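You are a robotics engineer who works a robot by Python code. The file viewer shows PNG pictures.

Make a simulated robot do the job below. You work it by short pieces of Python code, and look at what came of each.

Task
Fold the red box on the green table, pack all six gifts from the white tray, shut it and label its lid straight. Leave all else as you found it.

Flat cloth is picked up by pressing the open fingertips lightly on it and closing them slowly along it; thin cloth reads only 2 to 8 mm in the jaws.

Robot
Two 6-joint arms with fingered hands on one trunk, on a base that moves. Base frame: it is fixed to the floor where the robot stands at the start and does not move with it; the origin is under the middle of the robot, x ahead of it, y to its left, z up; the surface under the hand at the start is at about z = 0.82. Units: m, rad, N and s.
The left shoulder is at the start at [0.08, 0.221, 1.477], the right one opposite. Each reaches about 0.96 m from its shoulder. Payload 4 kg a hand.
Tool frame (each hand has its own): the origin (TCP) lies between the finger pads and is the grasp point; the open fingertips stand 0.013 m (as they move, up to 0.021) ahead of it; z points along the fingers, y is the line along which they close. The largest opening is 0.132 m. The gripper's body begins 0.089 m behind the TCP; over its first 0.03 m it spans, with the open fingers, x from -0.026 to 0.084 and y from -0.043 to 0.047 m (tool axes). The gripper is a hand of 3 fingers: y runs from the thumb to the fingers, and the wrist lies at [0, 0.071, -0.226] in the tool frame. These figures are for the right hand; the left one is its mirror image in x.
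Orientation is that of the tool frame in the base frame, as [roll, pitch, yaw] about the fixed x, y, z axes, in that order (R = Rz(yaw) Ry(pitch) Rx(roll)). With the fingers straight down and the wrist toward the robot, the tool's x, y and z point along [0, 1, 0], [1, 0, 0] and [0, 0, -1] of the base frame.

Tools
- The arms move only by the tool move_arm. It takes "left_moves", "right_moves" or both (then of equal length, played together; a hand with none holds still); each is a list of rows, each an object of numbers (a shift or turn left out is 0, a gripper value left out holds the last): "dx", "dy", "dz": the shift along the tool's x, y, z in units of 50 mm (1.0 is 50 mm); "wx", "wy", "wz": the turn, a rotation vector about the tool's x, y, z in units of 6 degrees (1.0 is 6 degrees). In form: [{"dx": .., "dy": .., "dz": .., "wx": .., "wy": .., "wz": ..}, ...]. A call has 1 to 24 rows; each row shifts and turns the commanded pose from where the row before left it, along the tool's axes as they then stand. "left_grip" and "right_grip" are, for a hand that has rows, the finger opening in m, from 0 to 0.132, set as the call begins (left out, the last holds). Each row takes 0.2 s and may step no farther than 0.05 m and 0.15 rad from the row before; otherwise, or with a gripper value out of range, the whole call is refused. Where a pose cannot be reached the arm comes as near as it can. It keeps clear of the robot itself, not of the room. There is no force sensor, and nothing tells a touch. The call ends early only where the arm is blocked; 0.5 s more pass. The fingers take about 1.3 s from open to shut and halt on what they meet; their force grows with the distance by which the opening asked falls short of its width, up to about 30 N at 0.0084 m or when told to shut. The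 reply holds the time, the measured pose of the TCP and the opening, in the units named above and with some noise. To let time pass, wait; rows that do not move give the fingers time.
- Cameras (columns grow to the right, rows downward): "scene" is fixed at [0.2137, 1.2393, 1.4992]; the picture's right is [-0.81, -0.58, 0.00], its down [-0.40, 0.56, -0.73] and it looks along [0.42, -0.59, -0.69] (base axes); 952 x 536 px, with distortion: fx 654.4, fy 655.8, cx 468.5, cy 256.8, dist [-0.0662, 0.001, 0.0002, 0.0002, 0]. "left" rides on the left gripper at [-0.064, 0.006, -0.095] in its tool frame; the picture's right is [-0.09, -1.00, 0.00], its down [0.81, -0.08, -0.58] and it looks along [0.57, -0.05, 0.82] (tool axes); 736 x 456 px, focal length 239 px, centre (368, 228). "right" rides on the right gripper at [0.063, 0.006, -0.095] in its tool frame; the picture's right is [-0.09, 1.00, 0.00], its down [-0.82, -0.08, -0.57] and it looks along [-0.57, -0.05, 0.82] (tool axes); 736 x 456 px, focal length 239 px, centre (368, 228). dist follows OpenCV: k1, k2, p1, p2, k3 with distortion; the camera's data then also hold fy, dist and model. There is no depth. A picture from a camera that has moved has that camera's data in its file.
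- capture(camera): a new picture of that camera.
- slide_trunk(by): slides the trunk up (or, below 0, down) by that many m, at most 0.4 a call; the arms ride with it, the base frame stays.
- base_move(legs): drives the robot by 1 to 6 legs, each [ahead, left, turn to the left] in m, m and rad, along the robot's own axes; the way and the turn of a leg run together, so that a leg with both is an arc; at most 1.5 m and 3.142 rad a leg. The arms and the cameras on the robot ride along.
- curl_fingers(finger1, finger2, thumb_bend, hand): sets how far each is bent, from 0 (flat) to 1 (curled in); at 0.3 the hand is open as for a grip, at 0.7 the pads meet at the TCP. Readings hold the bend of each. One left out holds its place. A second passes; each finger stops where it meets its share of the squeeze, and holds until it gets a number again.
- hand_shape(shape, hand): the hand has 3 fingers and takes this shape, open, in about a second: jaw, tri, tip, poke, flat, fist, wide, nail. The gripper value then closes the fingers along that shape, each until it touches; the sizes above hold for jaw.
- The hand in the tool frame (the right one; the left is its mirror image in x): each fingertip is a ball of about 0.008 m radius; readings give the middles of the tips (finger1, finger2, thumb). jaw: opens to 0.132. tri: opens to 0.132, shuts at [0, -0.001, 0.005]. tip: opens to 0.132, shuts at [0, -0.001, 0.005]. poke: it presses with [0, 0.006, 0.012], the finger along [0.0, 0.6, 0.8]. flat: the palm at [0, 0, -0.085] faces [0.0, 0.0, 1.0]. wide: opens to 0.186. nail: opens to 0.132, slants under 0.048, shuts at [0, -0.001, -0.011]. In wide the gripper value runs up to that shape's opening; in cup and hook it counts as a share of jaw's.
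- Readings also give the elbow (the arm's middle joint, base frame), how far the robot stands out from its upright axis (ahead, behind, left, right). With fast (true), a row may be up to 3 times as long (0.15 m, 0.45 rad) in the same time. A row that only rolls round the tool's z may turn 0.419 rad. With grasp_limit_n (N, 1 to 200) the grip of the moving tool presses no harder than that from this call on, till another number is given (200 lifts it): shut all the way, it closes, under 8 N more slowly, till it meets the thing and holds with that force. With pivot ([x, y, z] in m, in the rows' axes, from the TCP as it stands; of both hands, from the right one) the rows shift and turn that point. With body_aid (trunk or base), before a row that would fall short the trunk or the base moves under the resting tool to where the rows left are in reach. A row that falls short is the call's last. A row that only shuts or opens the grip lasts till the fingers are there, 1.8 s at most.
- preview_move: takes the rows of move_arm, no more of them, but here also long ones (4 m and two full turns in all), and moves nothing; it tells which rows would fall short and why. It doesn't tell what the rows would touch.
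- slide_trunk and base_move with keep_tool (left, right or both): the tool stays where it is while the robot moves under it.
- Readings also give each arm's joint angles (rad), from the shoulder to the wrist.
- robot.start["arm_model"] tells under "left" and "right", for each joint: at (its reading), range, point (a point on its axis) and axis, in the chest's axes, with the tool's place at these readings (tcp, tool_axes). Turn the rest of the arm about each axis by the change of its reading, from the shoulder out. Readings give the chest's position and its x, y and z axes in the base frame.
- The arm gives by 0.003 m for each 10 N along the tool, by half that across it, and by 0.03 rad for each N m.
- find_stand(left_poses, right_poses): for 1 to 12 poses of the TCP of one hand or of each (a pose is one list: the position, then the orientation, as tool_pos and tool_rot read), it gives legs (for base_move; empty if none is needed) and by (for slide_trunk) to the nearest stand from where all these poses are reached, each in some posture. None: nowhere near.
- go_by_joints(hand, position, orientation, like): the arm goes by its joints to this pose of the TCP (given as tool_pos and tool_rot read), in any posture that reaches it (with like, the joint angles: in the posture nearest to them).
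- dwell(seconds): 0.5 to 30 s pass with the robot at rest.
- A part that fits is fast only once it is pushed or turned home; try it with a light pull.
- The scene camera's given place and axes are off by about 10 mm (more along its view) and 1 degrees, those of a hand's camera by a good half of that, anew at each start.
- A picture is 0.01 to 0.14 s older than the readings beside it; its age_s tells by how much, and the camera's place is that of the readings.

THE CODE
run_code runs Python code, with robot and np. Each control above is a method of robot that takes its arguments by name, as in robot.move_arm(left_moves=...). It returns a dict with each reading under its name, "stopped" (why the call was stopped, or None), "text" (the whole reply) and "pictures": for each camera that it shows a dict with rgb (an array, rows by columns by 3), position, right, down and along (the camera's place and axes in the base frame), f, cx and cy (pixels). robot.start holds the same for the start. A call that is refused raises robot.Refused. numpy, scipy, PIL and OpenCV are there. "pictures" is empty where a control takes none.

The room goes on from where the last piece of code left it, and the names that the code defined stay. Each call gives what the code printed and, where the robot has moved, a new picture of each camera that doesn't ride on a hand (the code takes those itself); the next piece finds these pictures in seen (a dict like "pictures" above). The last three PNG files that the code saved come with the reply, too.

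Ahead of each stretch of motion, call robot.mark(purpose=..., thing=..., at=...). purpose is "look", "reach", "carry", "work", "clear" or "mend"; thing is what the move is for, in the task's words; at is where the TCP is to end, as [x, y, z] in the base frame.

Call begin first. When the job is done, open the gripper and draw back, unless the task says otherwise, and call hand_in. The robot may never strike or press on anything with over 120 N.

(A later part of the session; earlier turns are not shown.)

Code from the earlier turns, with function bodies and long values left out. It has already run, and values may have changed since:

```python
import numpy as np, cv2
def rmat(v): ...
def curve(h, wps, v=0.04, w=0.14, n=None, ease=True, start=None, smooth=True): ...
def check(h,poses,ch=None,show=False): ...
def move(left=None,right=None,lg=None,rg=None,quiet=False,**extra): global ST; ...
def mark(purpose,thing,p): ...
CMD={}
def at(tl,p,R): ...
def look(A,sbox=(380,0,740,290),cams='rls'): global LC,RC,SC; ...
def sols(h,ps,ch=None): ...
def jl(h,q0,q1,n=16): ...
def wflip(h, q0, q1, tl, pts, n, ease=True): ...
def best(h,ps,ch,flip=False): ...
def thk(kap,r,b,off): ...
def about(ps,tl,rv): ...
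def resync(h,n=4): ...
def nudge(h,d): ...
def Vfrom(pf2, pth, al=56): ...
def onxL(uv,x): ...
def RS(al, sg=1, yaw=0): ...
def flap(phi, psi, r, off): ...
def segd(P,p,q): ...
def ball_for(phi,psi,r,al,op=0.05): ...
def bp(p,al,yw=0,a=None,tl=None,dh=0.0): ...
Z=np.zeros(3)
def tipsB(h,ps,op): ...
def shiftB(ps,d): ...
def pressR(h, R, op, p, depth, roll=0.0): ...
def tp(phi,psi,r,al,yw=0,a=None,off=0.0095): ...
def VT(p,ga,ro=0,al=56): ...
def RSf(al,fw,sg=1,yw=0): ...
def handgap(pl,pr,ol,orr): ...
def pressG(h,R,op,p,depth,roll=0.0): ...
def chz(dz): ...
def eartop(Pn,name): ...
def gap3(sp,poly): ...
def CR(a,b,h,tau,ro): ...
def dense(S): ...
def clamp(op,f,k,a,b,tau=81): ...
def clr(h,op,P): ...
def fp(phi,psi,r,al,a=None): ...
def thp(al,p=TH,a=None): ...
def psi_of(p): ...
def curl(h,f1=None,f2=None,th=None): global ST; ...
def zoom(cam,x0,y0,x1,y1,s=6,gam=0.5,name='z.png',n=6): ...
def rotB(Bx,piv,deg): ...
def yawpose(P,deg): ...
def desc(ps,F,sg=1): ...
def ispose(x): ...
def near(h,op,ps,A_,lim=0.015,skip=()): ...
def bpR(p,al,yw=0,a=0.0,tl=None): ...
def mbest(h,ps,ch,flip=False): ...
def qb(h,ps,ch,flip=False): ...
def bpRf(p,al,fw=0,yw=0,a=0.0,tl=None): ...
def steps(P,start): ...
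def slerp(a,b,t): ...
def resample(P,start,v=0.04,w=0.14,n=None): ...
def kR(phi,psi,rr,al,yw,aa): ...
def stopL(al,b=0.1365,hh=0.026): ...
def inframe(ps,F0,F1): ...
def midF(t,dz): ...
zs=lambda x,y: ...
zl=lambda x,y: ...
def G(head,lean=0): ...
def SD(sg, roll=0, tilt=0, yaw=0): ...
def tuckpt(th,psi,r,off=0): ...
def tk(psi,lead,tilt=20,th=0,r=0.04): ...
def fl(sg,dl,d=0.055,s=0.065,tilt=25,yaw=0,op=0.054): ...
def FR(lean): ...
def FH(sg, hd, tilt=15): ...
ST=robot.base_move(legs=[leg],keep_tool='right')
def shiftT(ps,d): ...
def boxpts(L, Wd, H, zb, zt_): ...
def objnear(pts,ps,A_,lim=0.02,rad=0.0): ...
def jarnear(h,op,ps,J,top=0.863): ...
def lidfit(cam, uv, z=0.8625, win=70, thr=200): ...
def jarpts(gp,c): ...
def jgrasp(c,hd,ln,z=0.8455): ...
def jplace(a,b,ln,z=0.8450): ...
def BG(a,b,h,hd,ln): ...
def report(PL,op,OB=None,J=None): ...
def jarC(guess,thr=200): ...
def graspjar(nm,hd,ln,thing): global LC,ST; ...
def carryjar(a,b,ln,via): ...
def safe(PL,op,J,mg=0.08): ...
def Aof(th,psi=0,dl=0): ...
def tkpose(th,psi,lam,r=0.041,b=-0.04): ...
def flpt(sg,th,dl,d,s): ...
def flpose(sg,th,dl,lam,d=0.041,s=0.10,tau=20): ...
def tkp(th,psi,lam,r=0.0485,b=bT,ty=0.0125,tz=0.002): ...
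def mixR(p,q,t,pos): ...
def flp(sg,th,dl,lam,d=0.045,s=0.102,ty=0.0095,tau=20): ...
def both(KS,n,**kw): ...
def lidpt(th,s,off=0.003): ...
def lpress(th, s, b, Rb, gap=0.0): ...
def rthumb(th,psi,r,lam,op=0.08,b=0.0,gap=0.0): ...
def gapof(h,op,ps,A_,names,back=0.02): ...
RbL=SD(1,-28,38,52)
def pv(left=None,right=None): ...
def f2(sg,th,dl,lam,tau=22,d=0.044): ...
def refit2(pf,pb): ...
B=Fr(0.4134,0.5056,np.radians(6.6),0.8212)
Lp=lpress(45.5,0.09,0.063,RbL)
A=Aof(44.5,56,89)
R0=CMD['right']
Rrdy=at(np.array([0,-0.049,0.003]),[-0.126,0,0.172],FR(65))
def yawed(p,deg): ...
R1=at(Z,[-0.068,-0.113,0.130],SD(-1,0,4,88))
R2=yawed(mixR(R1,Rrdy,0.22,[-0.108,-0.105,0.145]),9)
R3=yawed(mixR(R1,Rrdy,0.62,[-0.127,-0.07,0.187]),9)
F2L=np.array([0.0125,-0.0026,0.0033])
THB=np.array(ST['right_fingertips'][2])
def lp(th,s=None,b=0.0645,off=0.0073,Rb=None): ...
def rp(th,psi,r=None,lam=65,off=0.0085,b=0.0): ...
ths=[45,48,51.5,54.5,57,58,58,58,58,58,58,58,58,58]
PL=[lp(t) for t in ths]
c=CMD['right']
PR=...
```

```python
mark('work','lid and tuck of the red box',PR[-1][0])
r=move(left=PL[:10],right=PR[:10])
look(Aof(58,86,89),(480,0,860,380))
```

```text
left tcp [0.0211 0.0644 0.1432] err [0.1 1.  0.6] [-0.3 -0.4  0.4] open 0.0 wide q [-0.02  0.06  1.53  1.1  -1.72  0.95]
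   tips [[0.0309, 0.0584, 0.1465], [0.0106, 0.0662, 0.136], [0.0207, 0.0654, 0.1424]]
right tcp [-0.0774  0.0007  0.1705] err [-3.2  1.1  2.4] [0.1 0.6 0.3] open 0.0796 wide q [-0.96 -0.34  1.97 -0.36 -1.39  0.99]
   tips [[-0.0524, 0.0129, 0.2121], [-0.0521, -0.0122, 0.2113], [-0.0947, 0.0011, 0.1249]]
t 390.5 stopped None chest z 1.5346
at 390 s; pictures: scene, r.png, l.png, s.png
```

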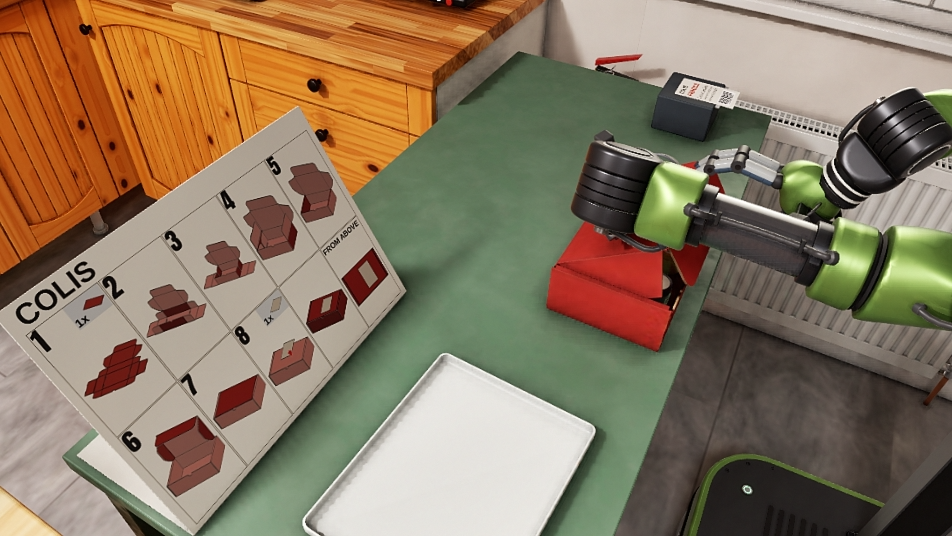

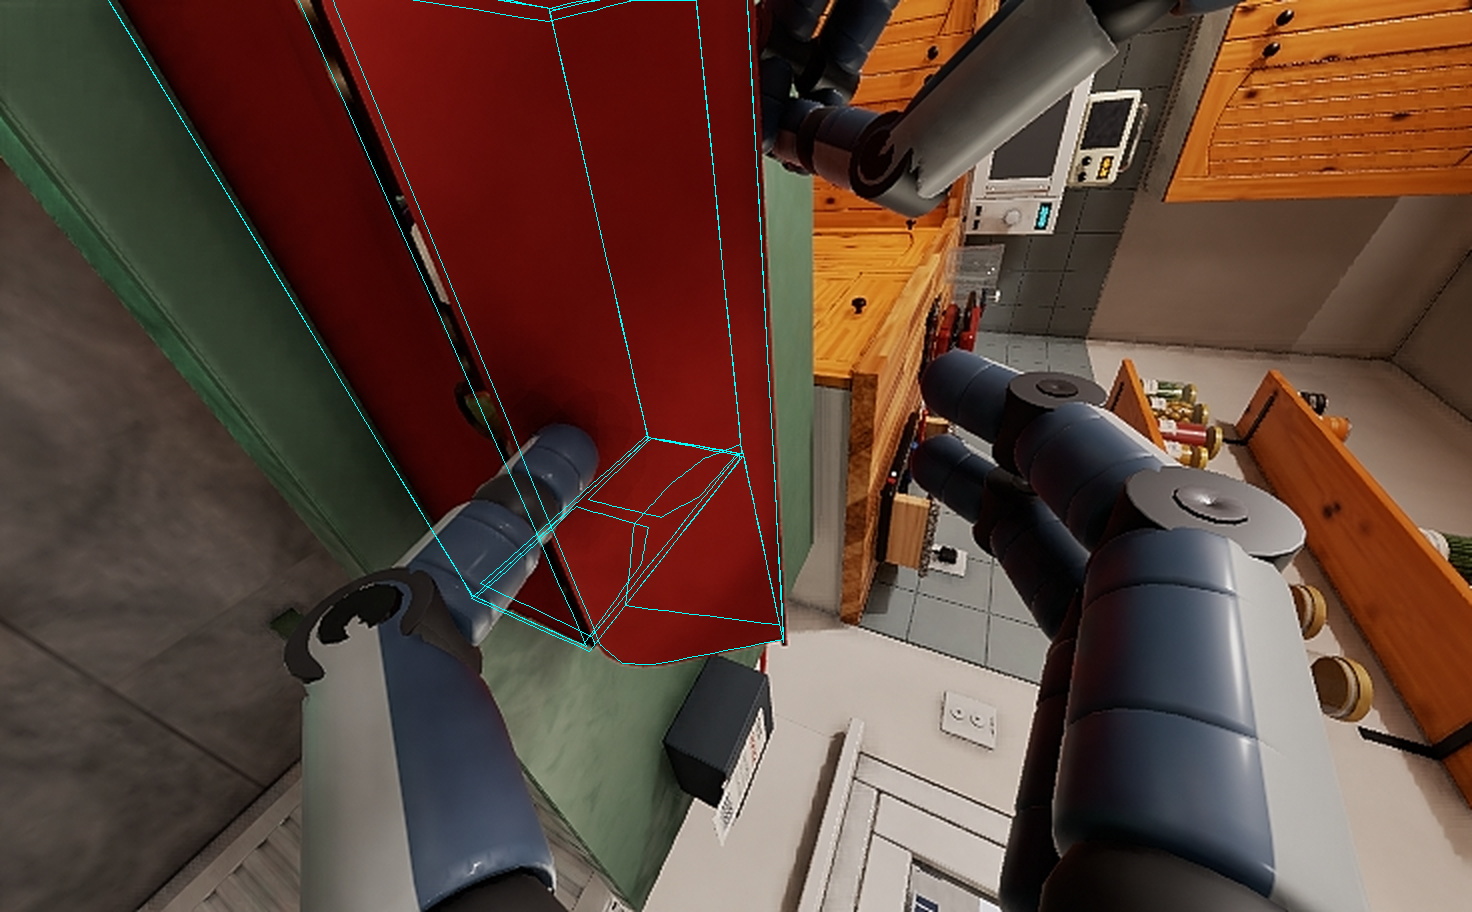

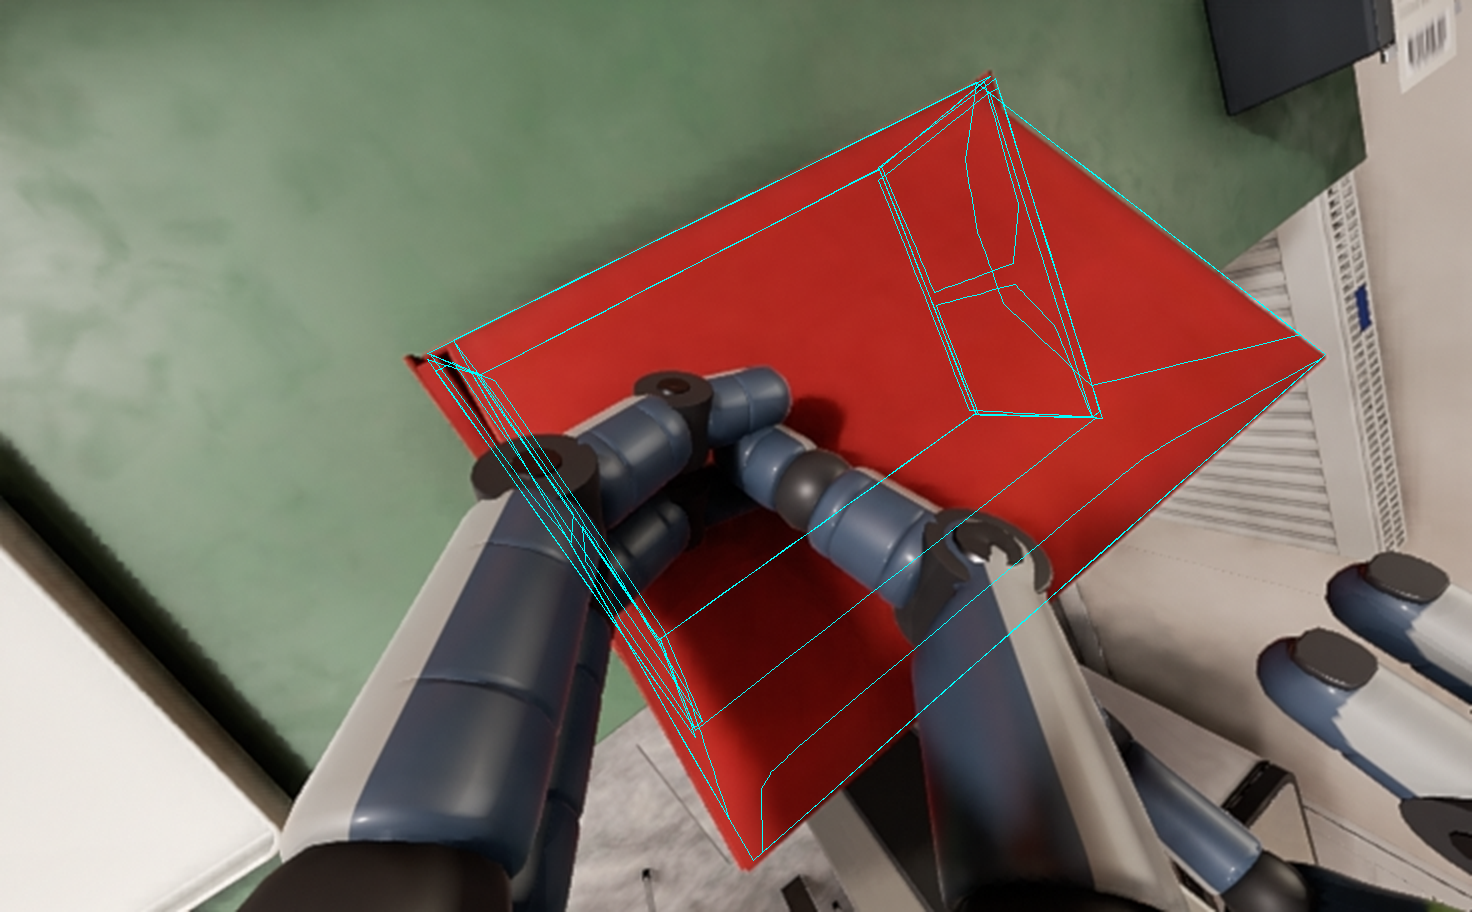

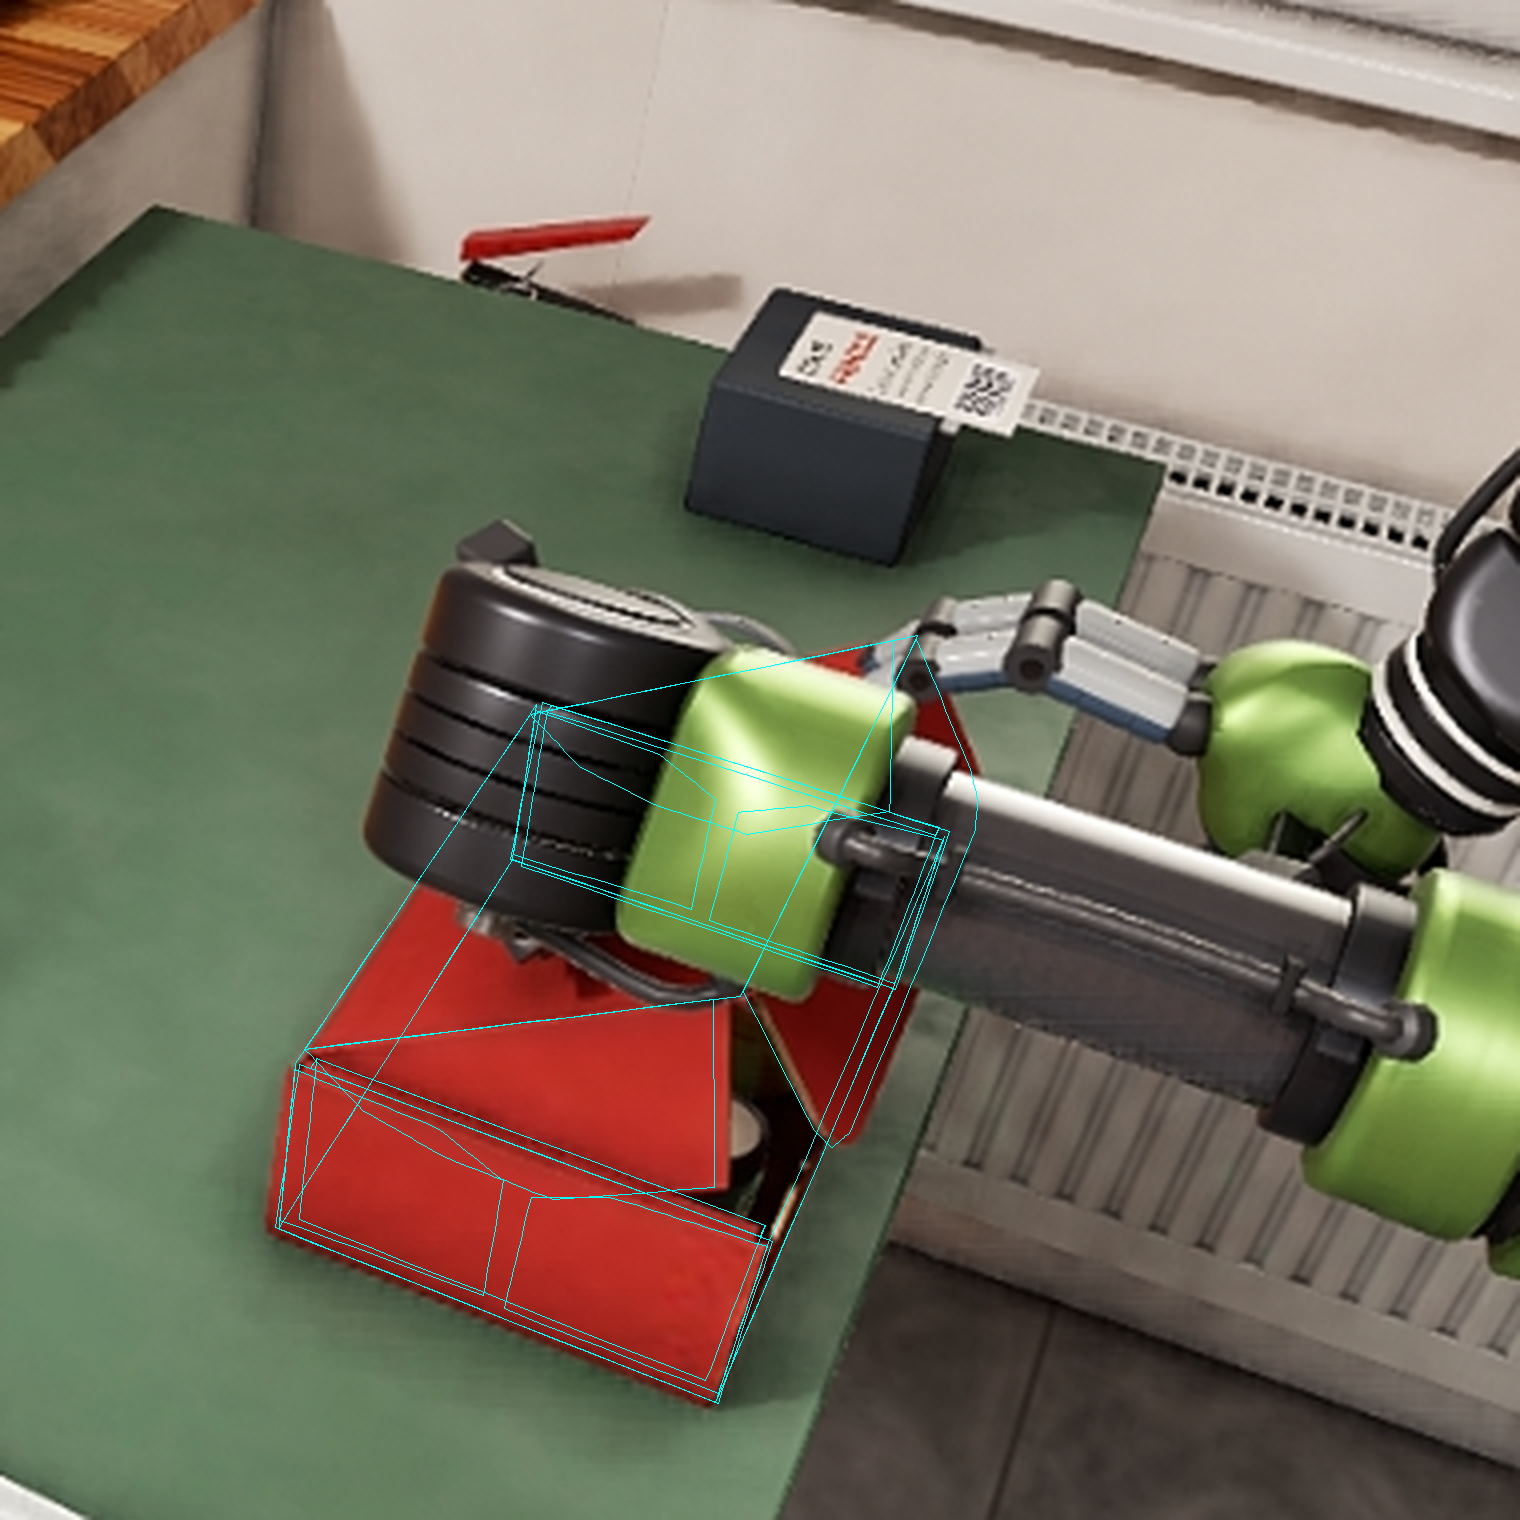

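```python
r=move(left=PL[10:],right=PR[10:])
look(Aof(58,108,89),(480,0,860,380))
```

```text
left tcp [0.0212 0.0644 0.1431] err [0.2 1.  0.5] [-0.3 -0.4  0.4] open 0.0 wide q [-0.02  0.06  1.53  1.1  -1.72  0.95]
   tips [[0.031, 0.0584, 0.1464], [0.0107, 0.0662, 0.1359], [0.0208, 0.0654, 0.1423]]
right tcp [-0.0566  0.0016  0.1595] err [-4.5  2.   1.3] [0.1 0.8 0.4] open 0.0789 wide q [-0.88 -0.3   1.92 -0.34 -1.35  0.93]
   tips [[-0.0314, 0.0139, 0.201], [-0.0311, -0.0112, 0.2002], [-0.074, 0.0019, 0.114]]
t 391.7 stopped None chest z 1.5346
at 392 s; pictures: scene, r.png, l.png, s.png
```

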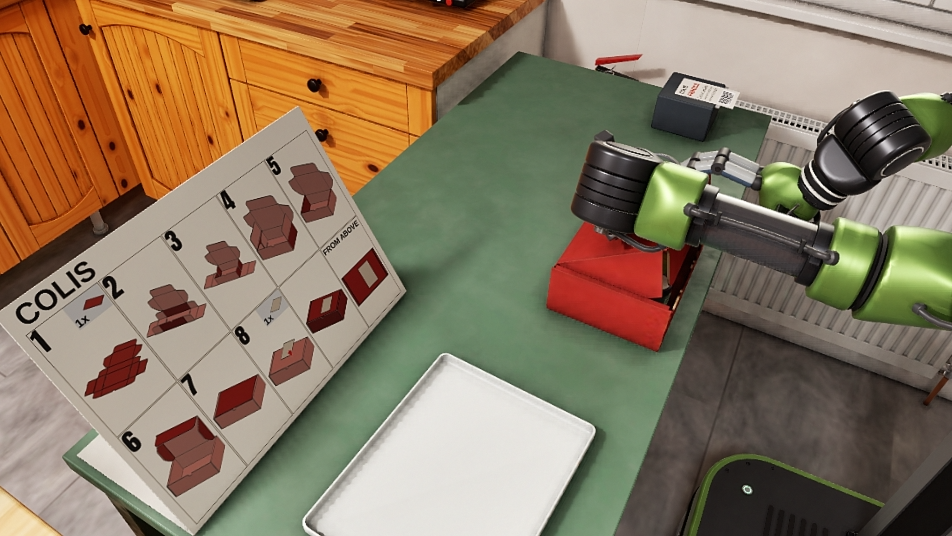

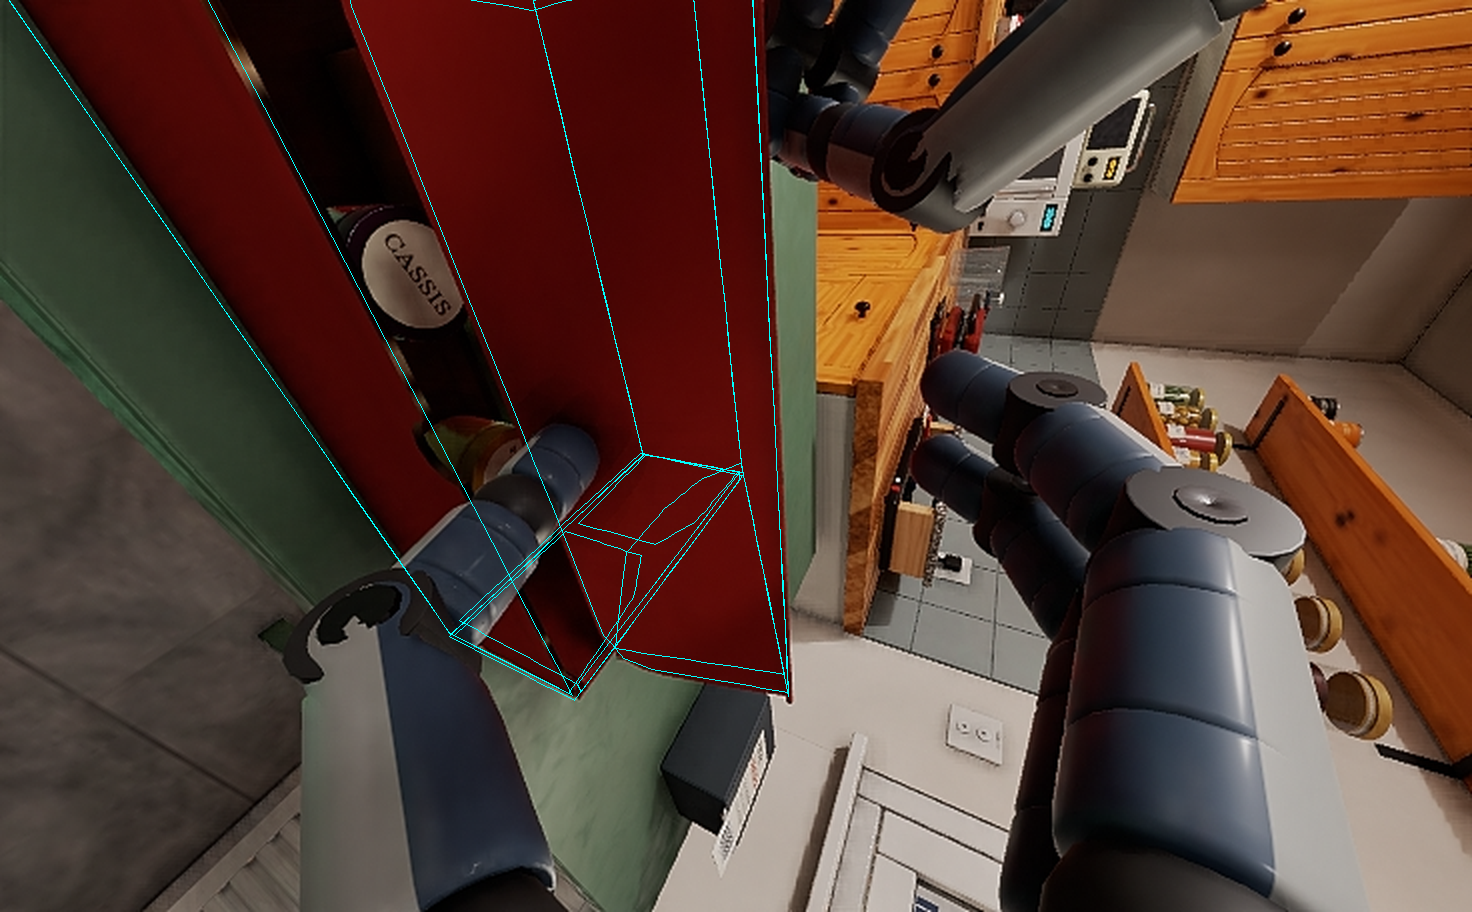

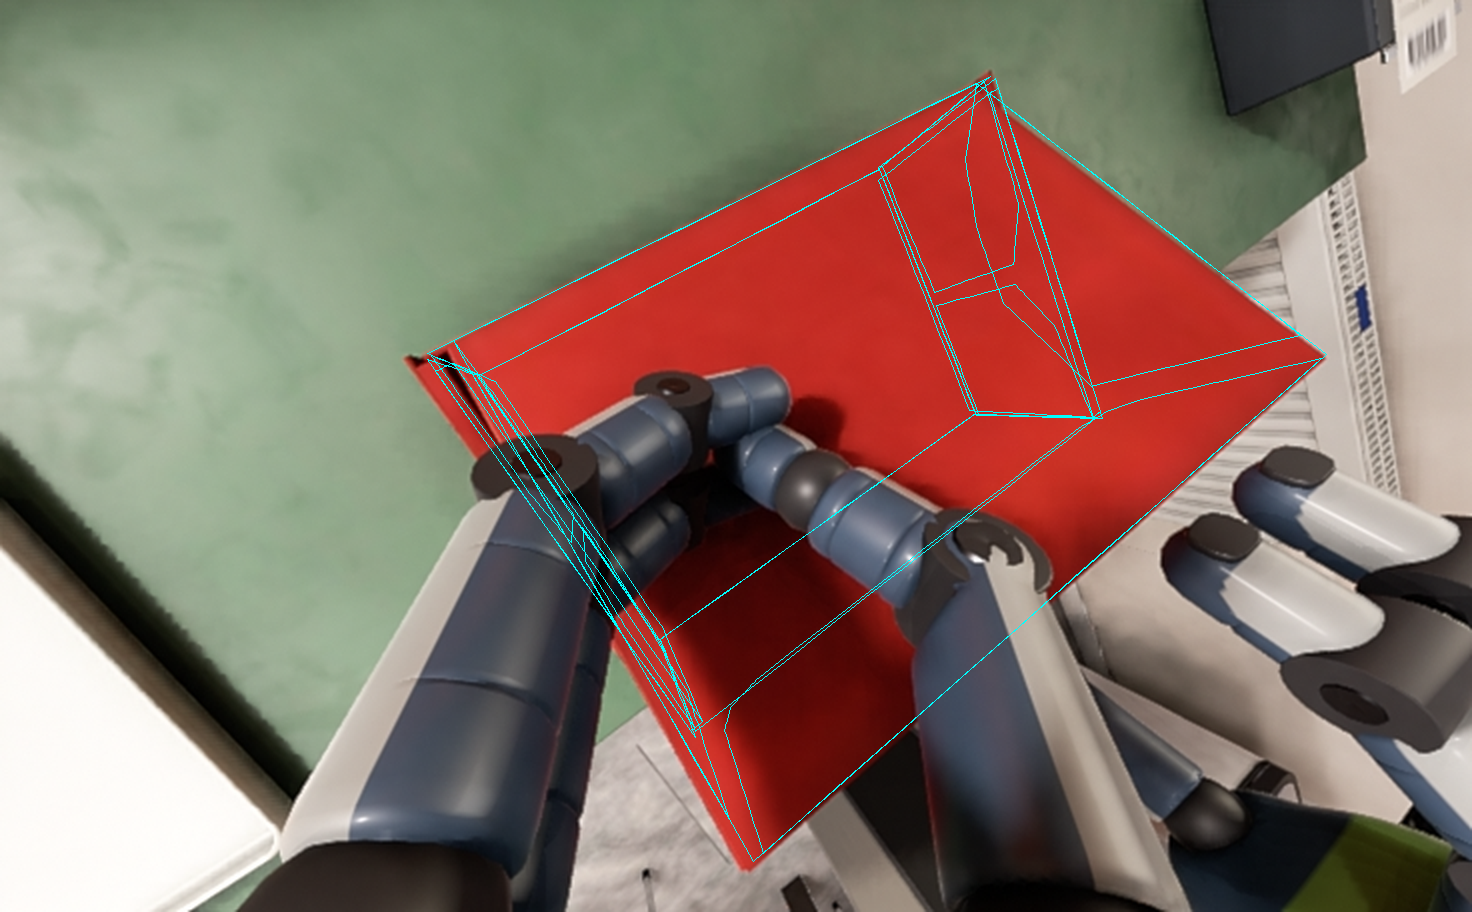

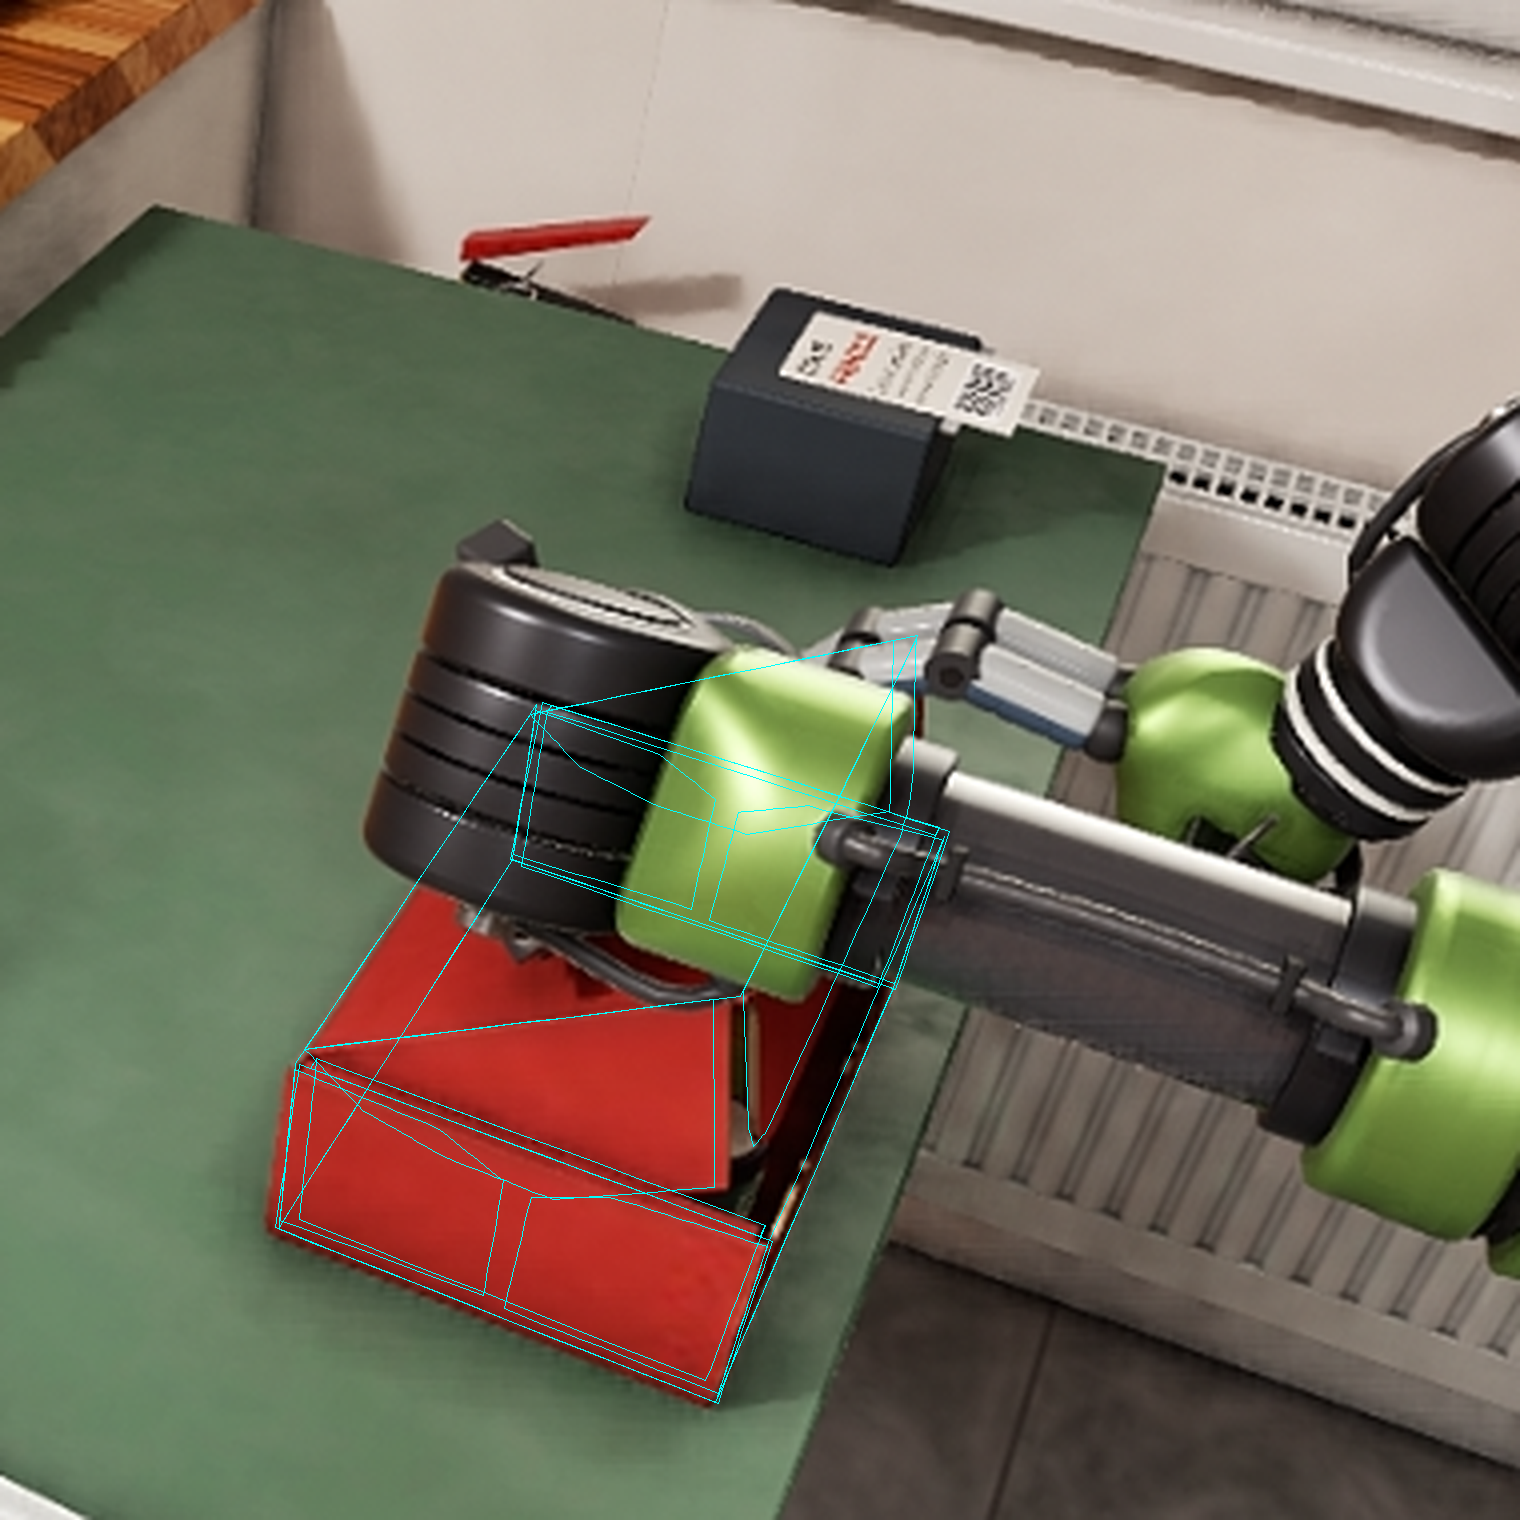

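```python
ks=[(59.5,111),(61.5,111),(63.5,110.5),(65.5,110),(67,109)]
PL=[lp(t) for t,_ in ks]; PR=[rp(t,p,lam=65-0.8*(i+1)) for i,(t,p) in enumerate(ks)]
for (t,ps),p,q in zip(ks,PL,PR): print(np.round(B.l(q[0]+q[1]@THB),4),near('right',0.08,q,Aof(t,ps,89),0.015),round(handgap(p,q,0,0.08),3))
print(pv(left=PL,right=PR))
mark('work','lid and tuck of the red box',PR[-1][0])
r=move(left=PL,right=PR)
look(Aof(67,105,89),(480,0,860,380))
```

```text
[-0.0697 -0.      0.1086] ['tuck:th@0 -2'] 0.026
[-0.0705 -0.      0.1035] ['tuck:th@0 -2'] 0.025
[-0.0717  0.      0.0985] ['front:th@11 11', 'tuck:th@0 -2'] 0.024
[-0.0726  0.      0.0933] ['front:th@11 6', 'tuck:th@0 -2'] 0.024
[-0.0738  0.      0.0895] ['front:th@7 3', 'tuck:th@0 -2'] 0.024
['every row is in reach']
left tcp [0.0145 0.064  0.1304] err [-0.1  0.5  0.4] [-0.3 -0.4  0.4] open 0.0 wide q [-0.02  0.04  1.51  1.1  -1.71  0.92]
   tips [[0.0243, 0.058, 0.1337], [0.004, 0.0657, 0.1232], [0.0141, 0.065, 0.1296]]
right tcp [-0.057   0.0009  0.1349] err [-3.1  1.3  0.9] [-0.2  0.3  0.4] open 0.0806 wide q [-0.86 -0.28  1.86 -0.28 -1.35  0.9 ]
   tips [[-0.0293, 0.0133, 0.1746], [-0.029, -0.0118, 0.174], [-0.0772, 0.0009, 0.0905]]
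t 393.0 stopped None chest z 1.5346
at 393 s; pictures: scene, r.png, l.png, s.png
```

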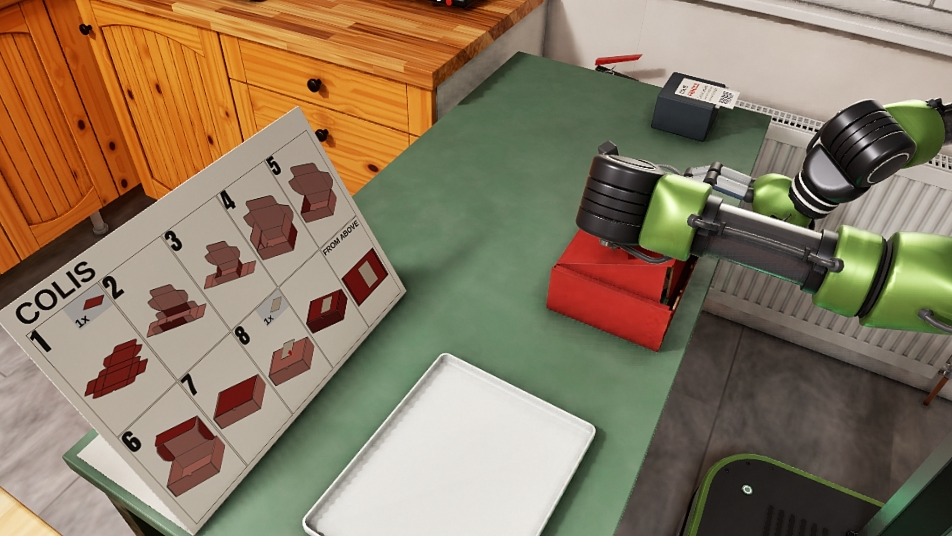

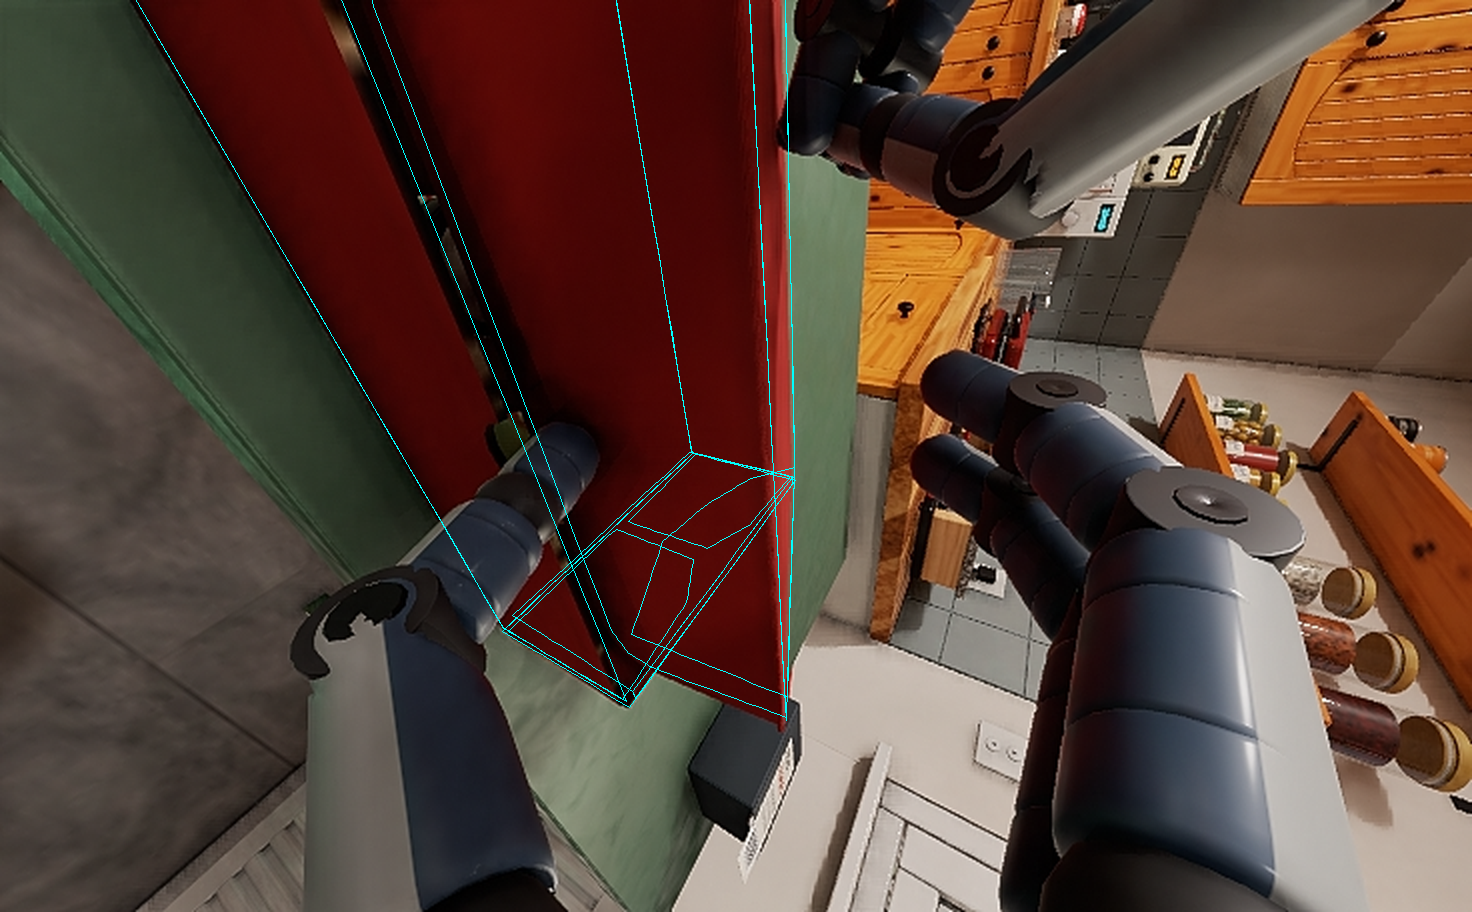

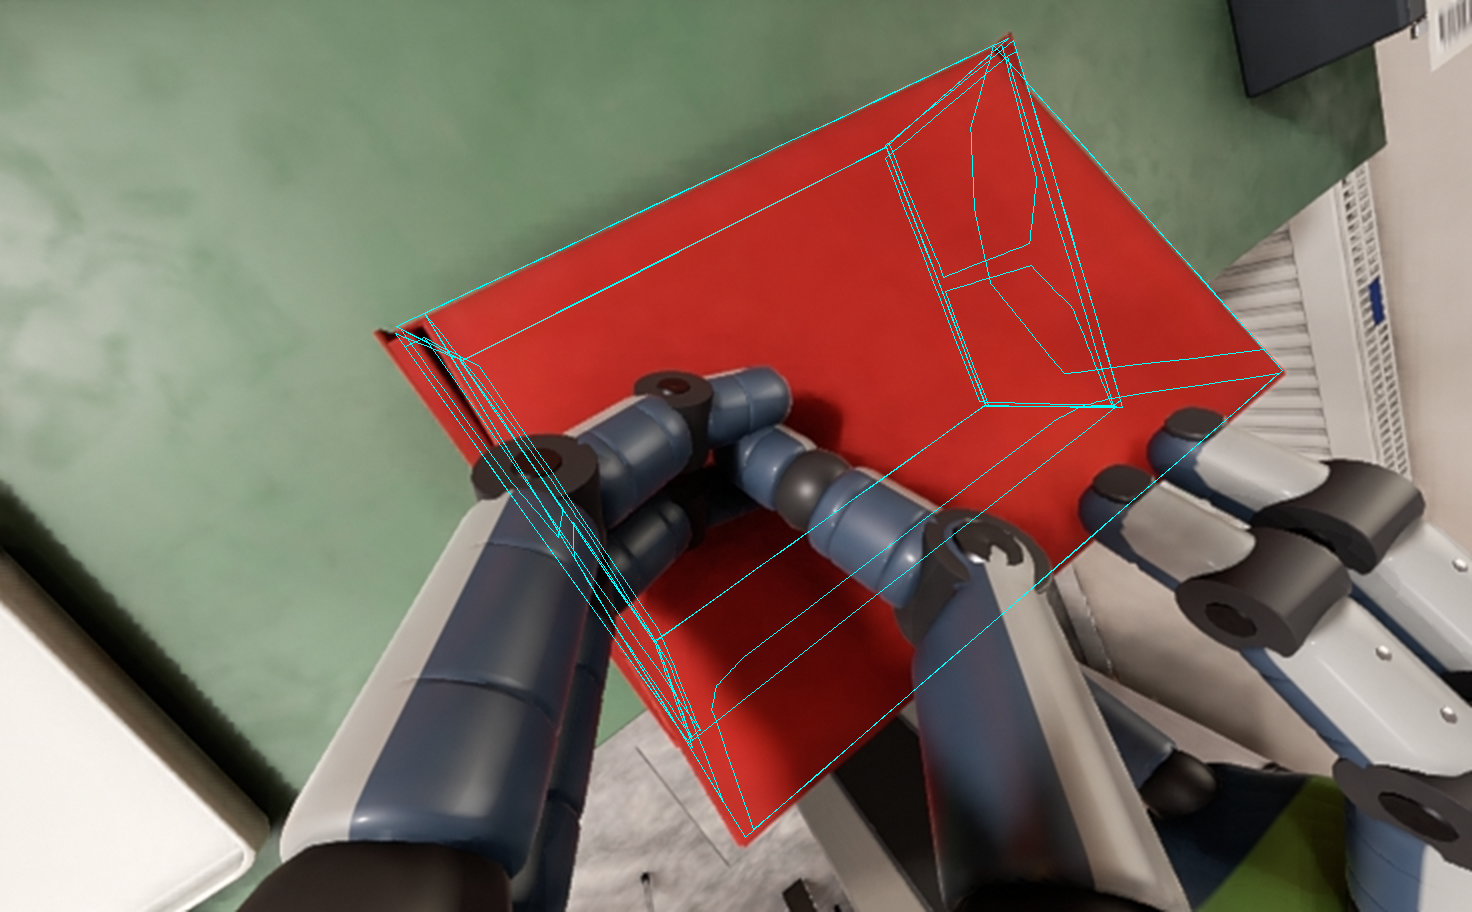

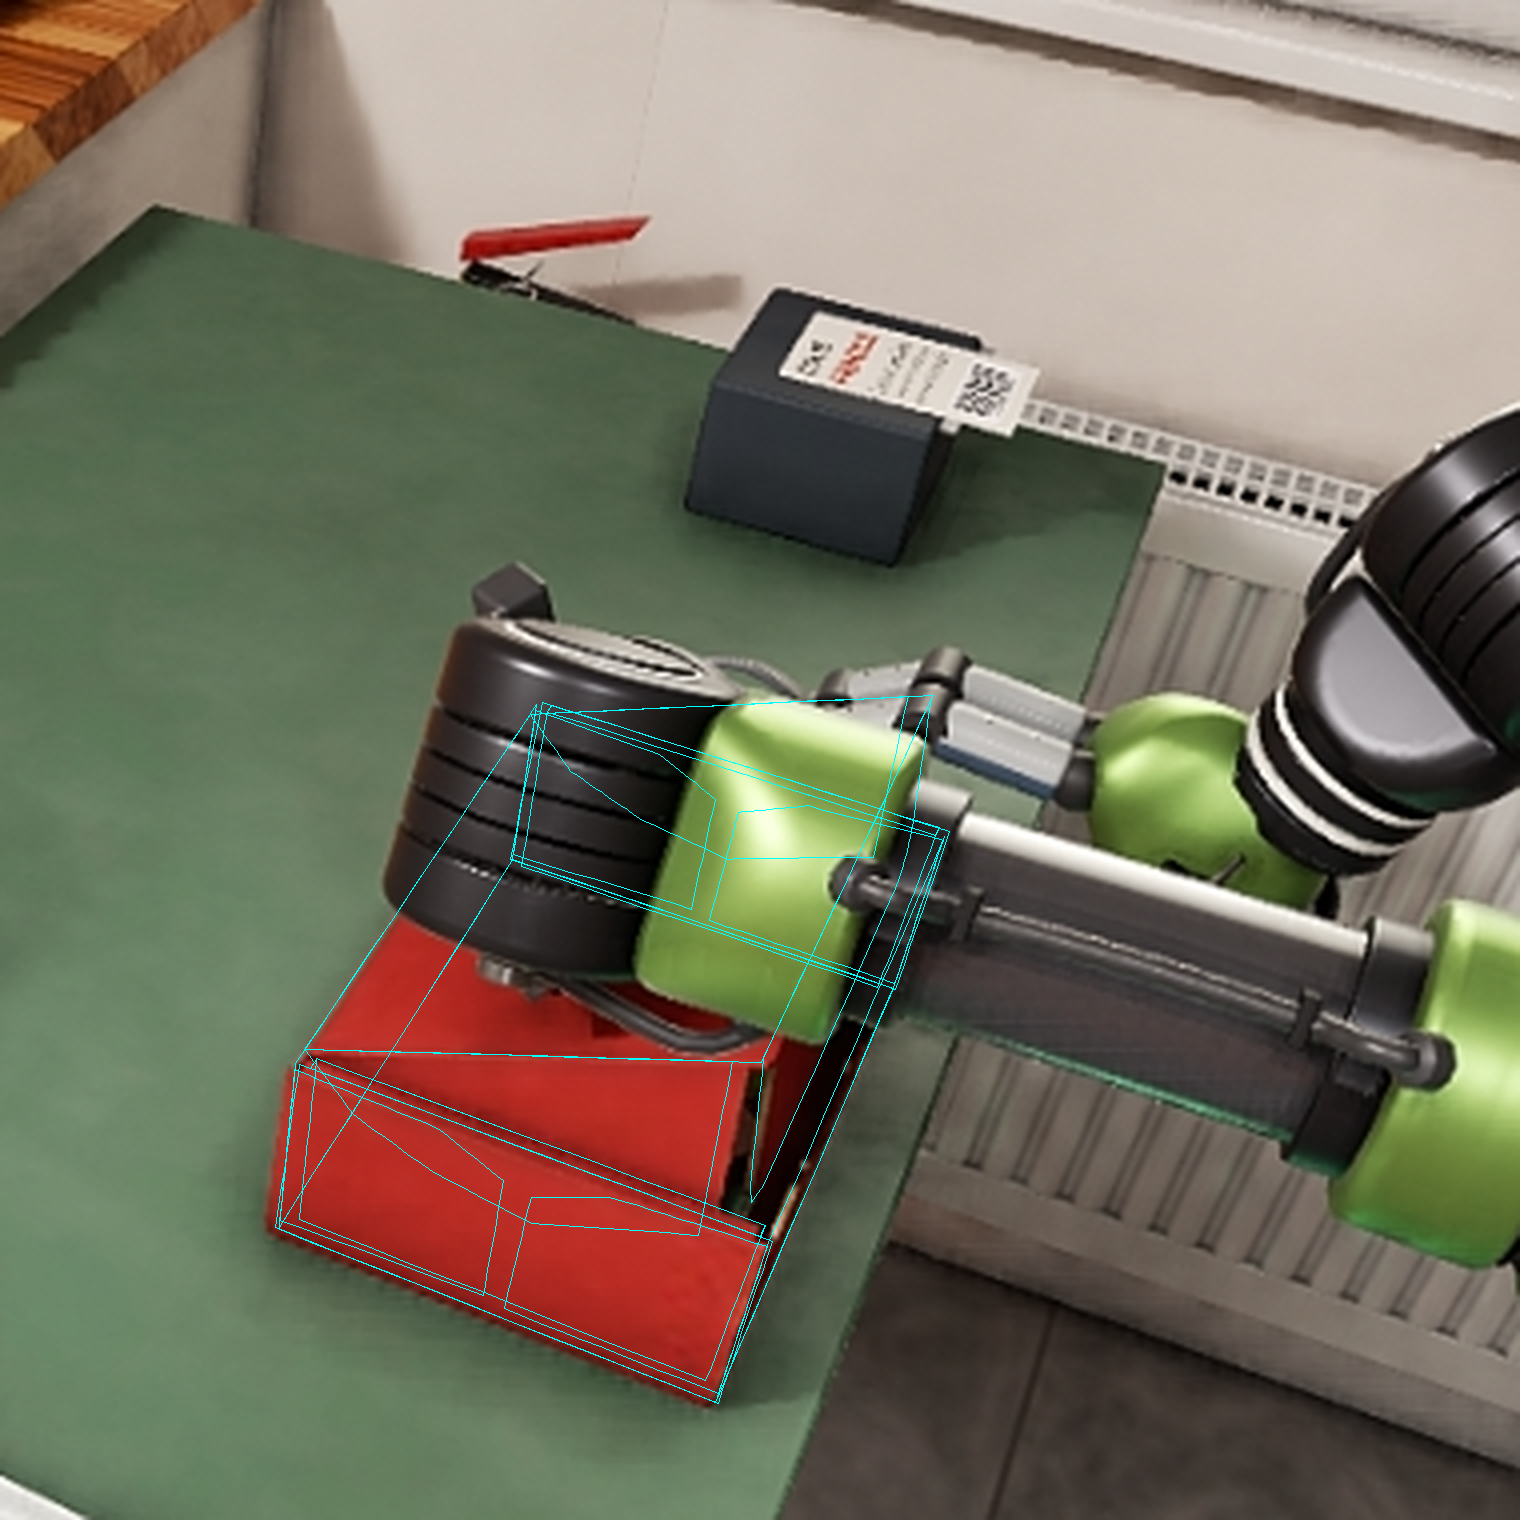

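```python
zoom('scene',640,55,760,150,s=12,gam=0.7,name='z1.png')
zoom('right',335,335,415,450,s=10,gam=0.8,name='z2.png')
```

```text
at 393 s; pictures: z1.png, z2.png
```

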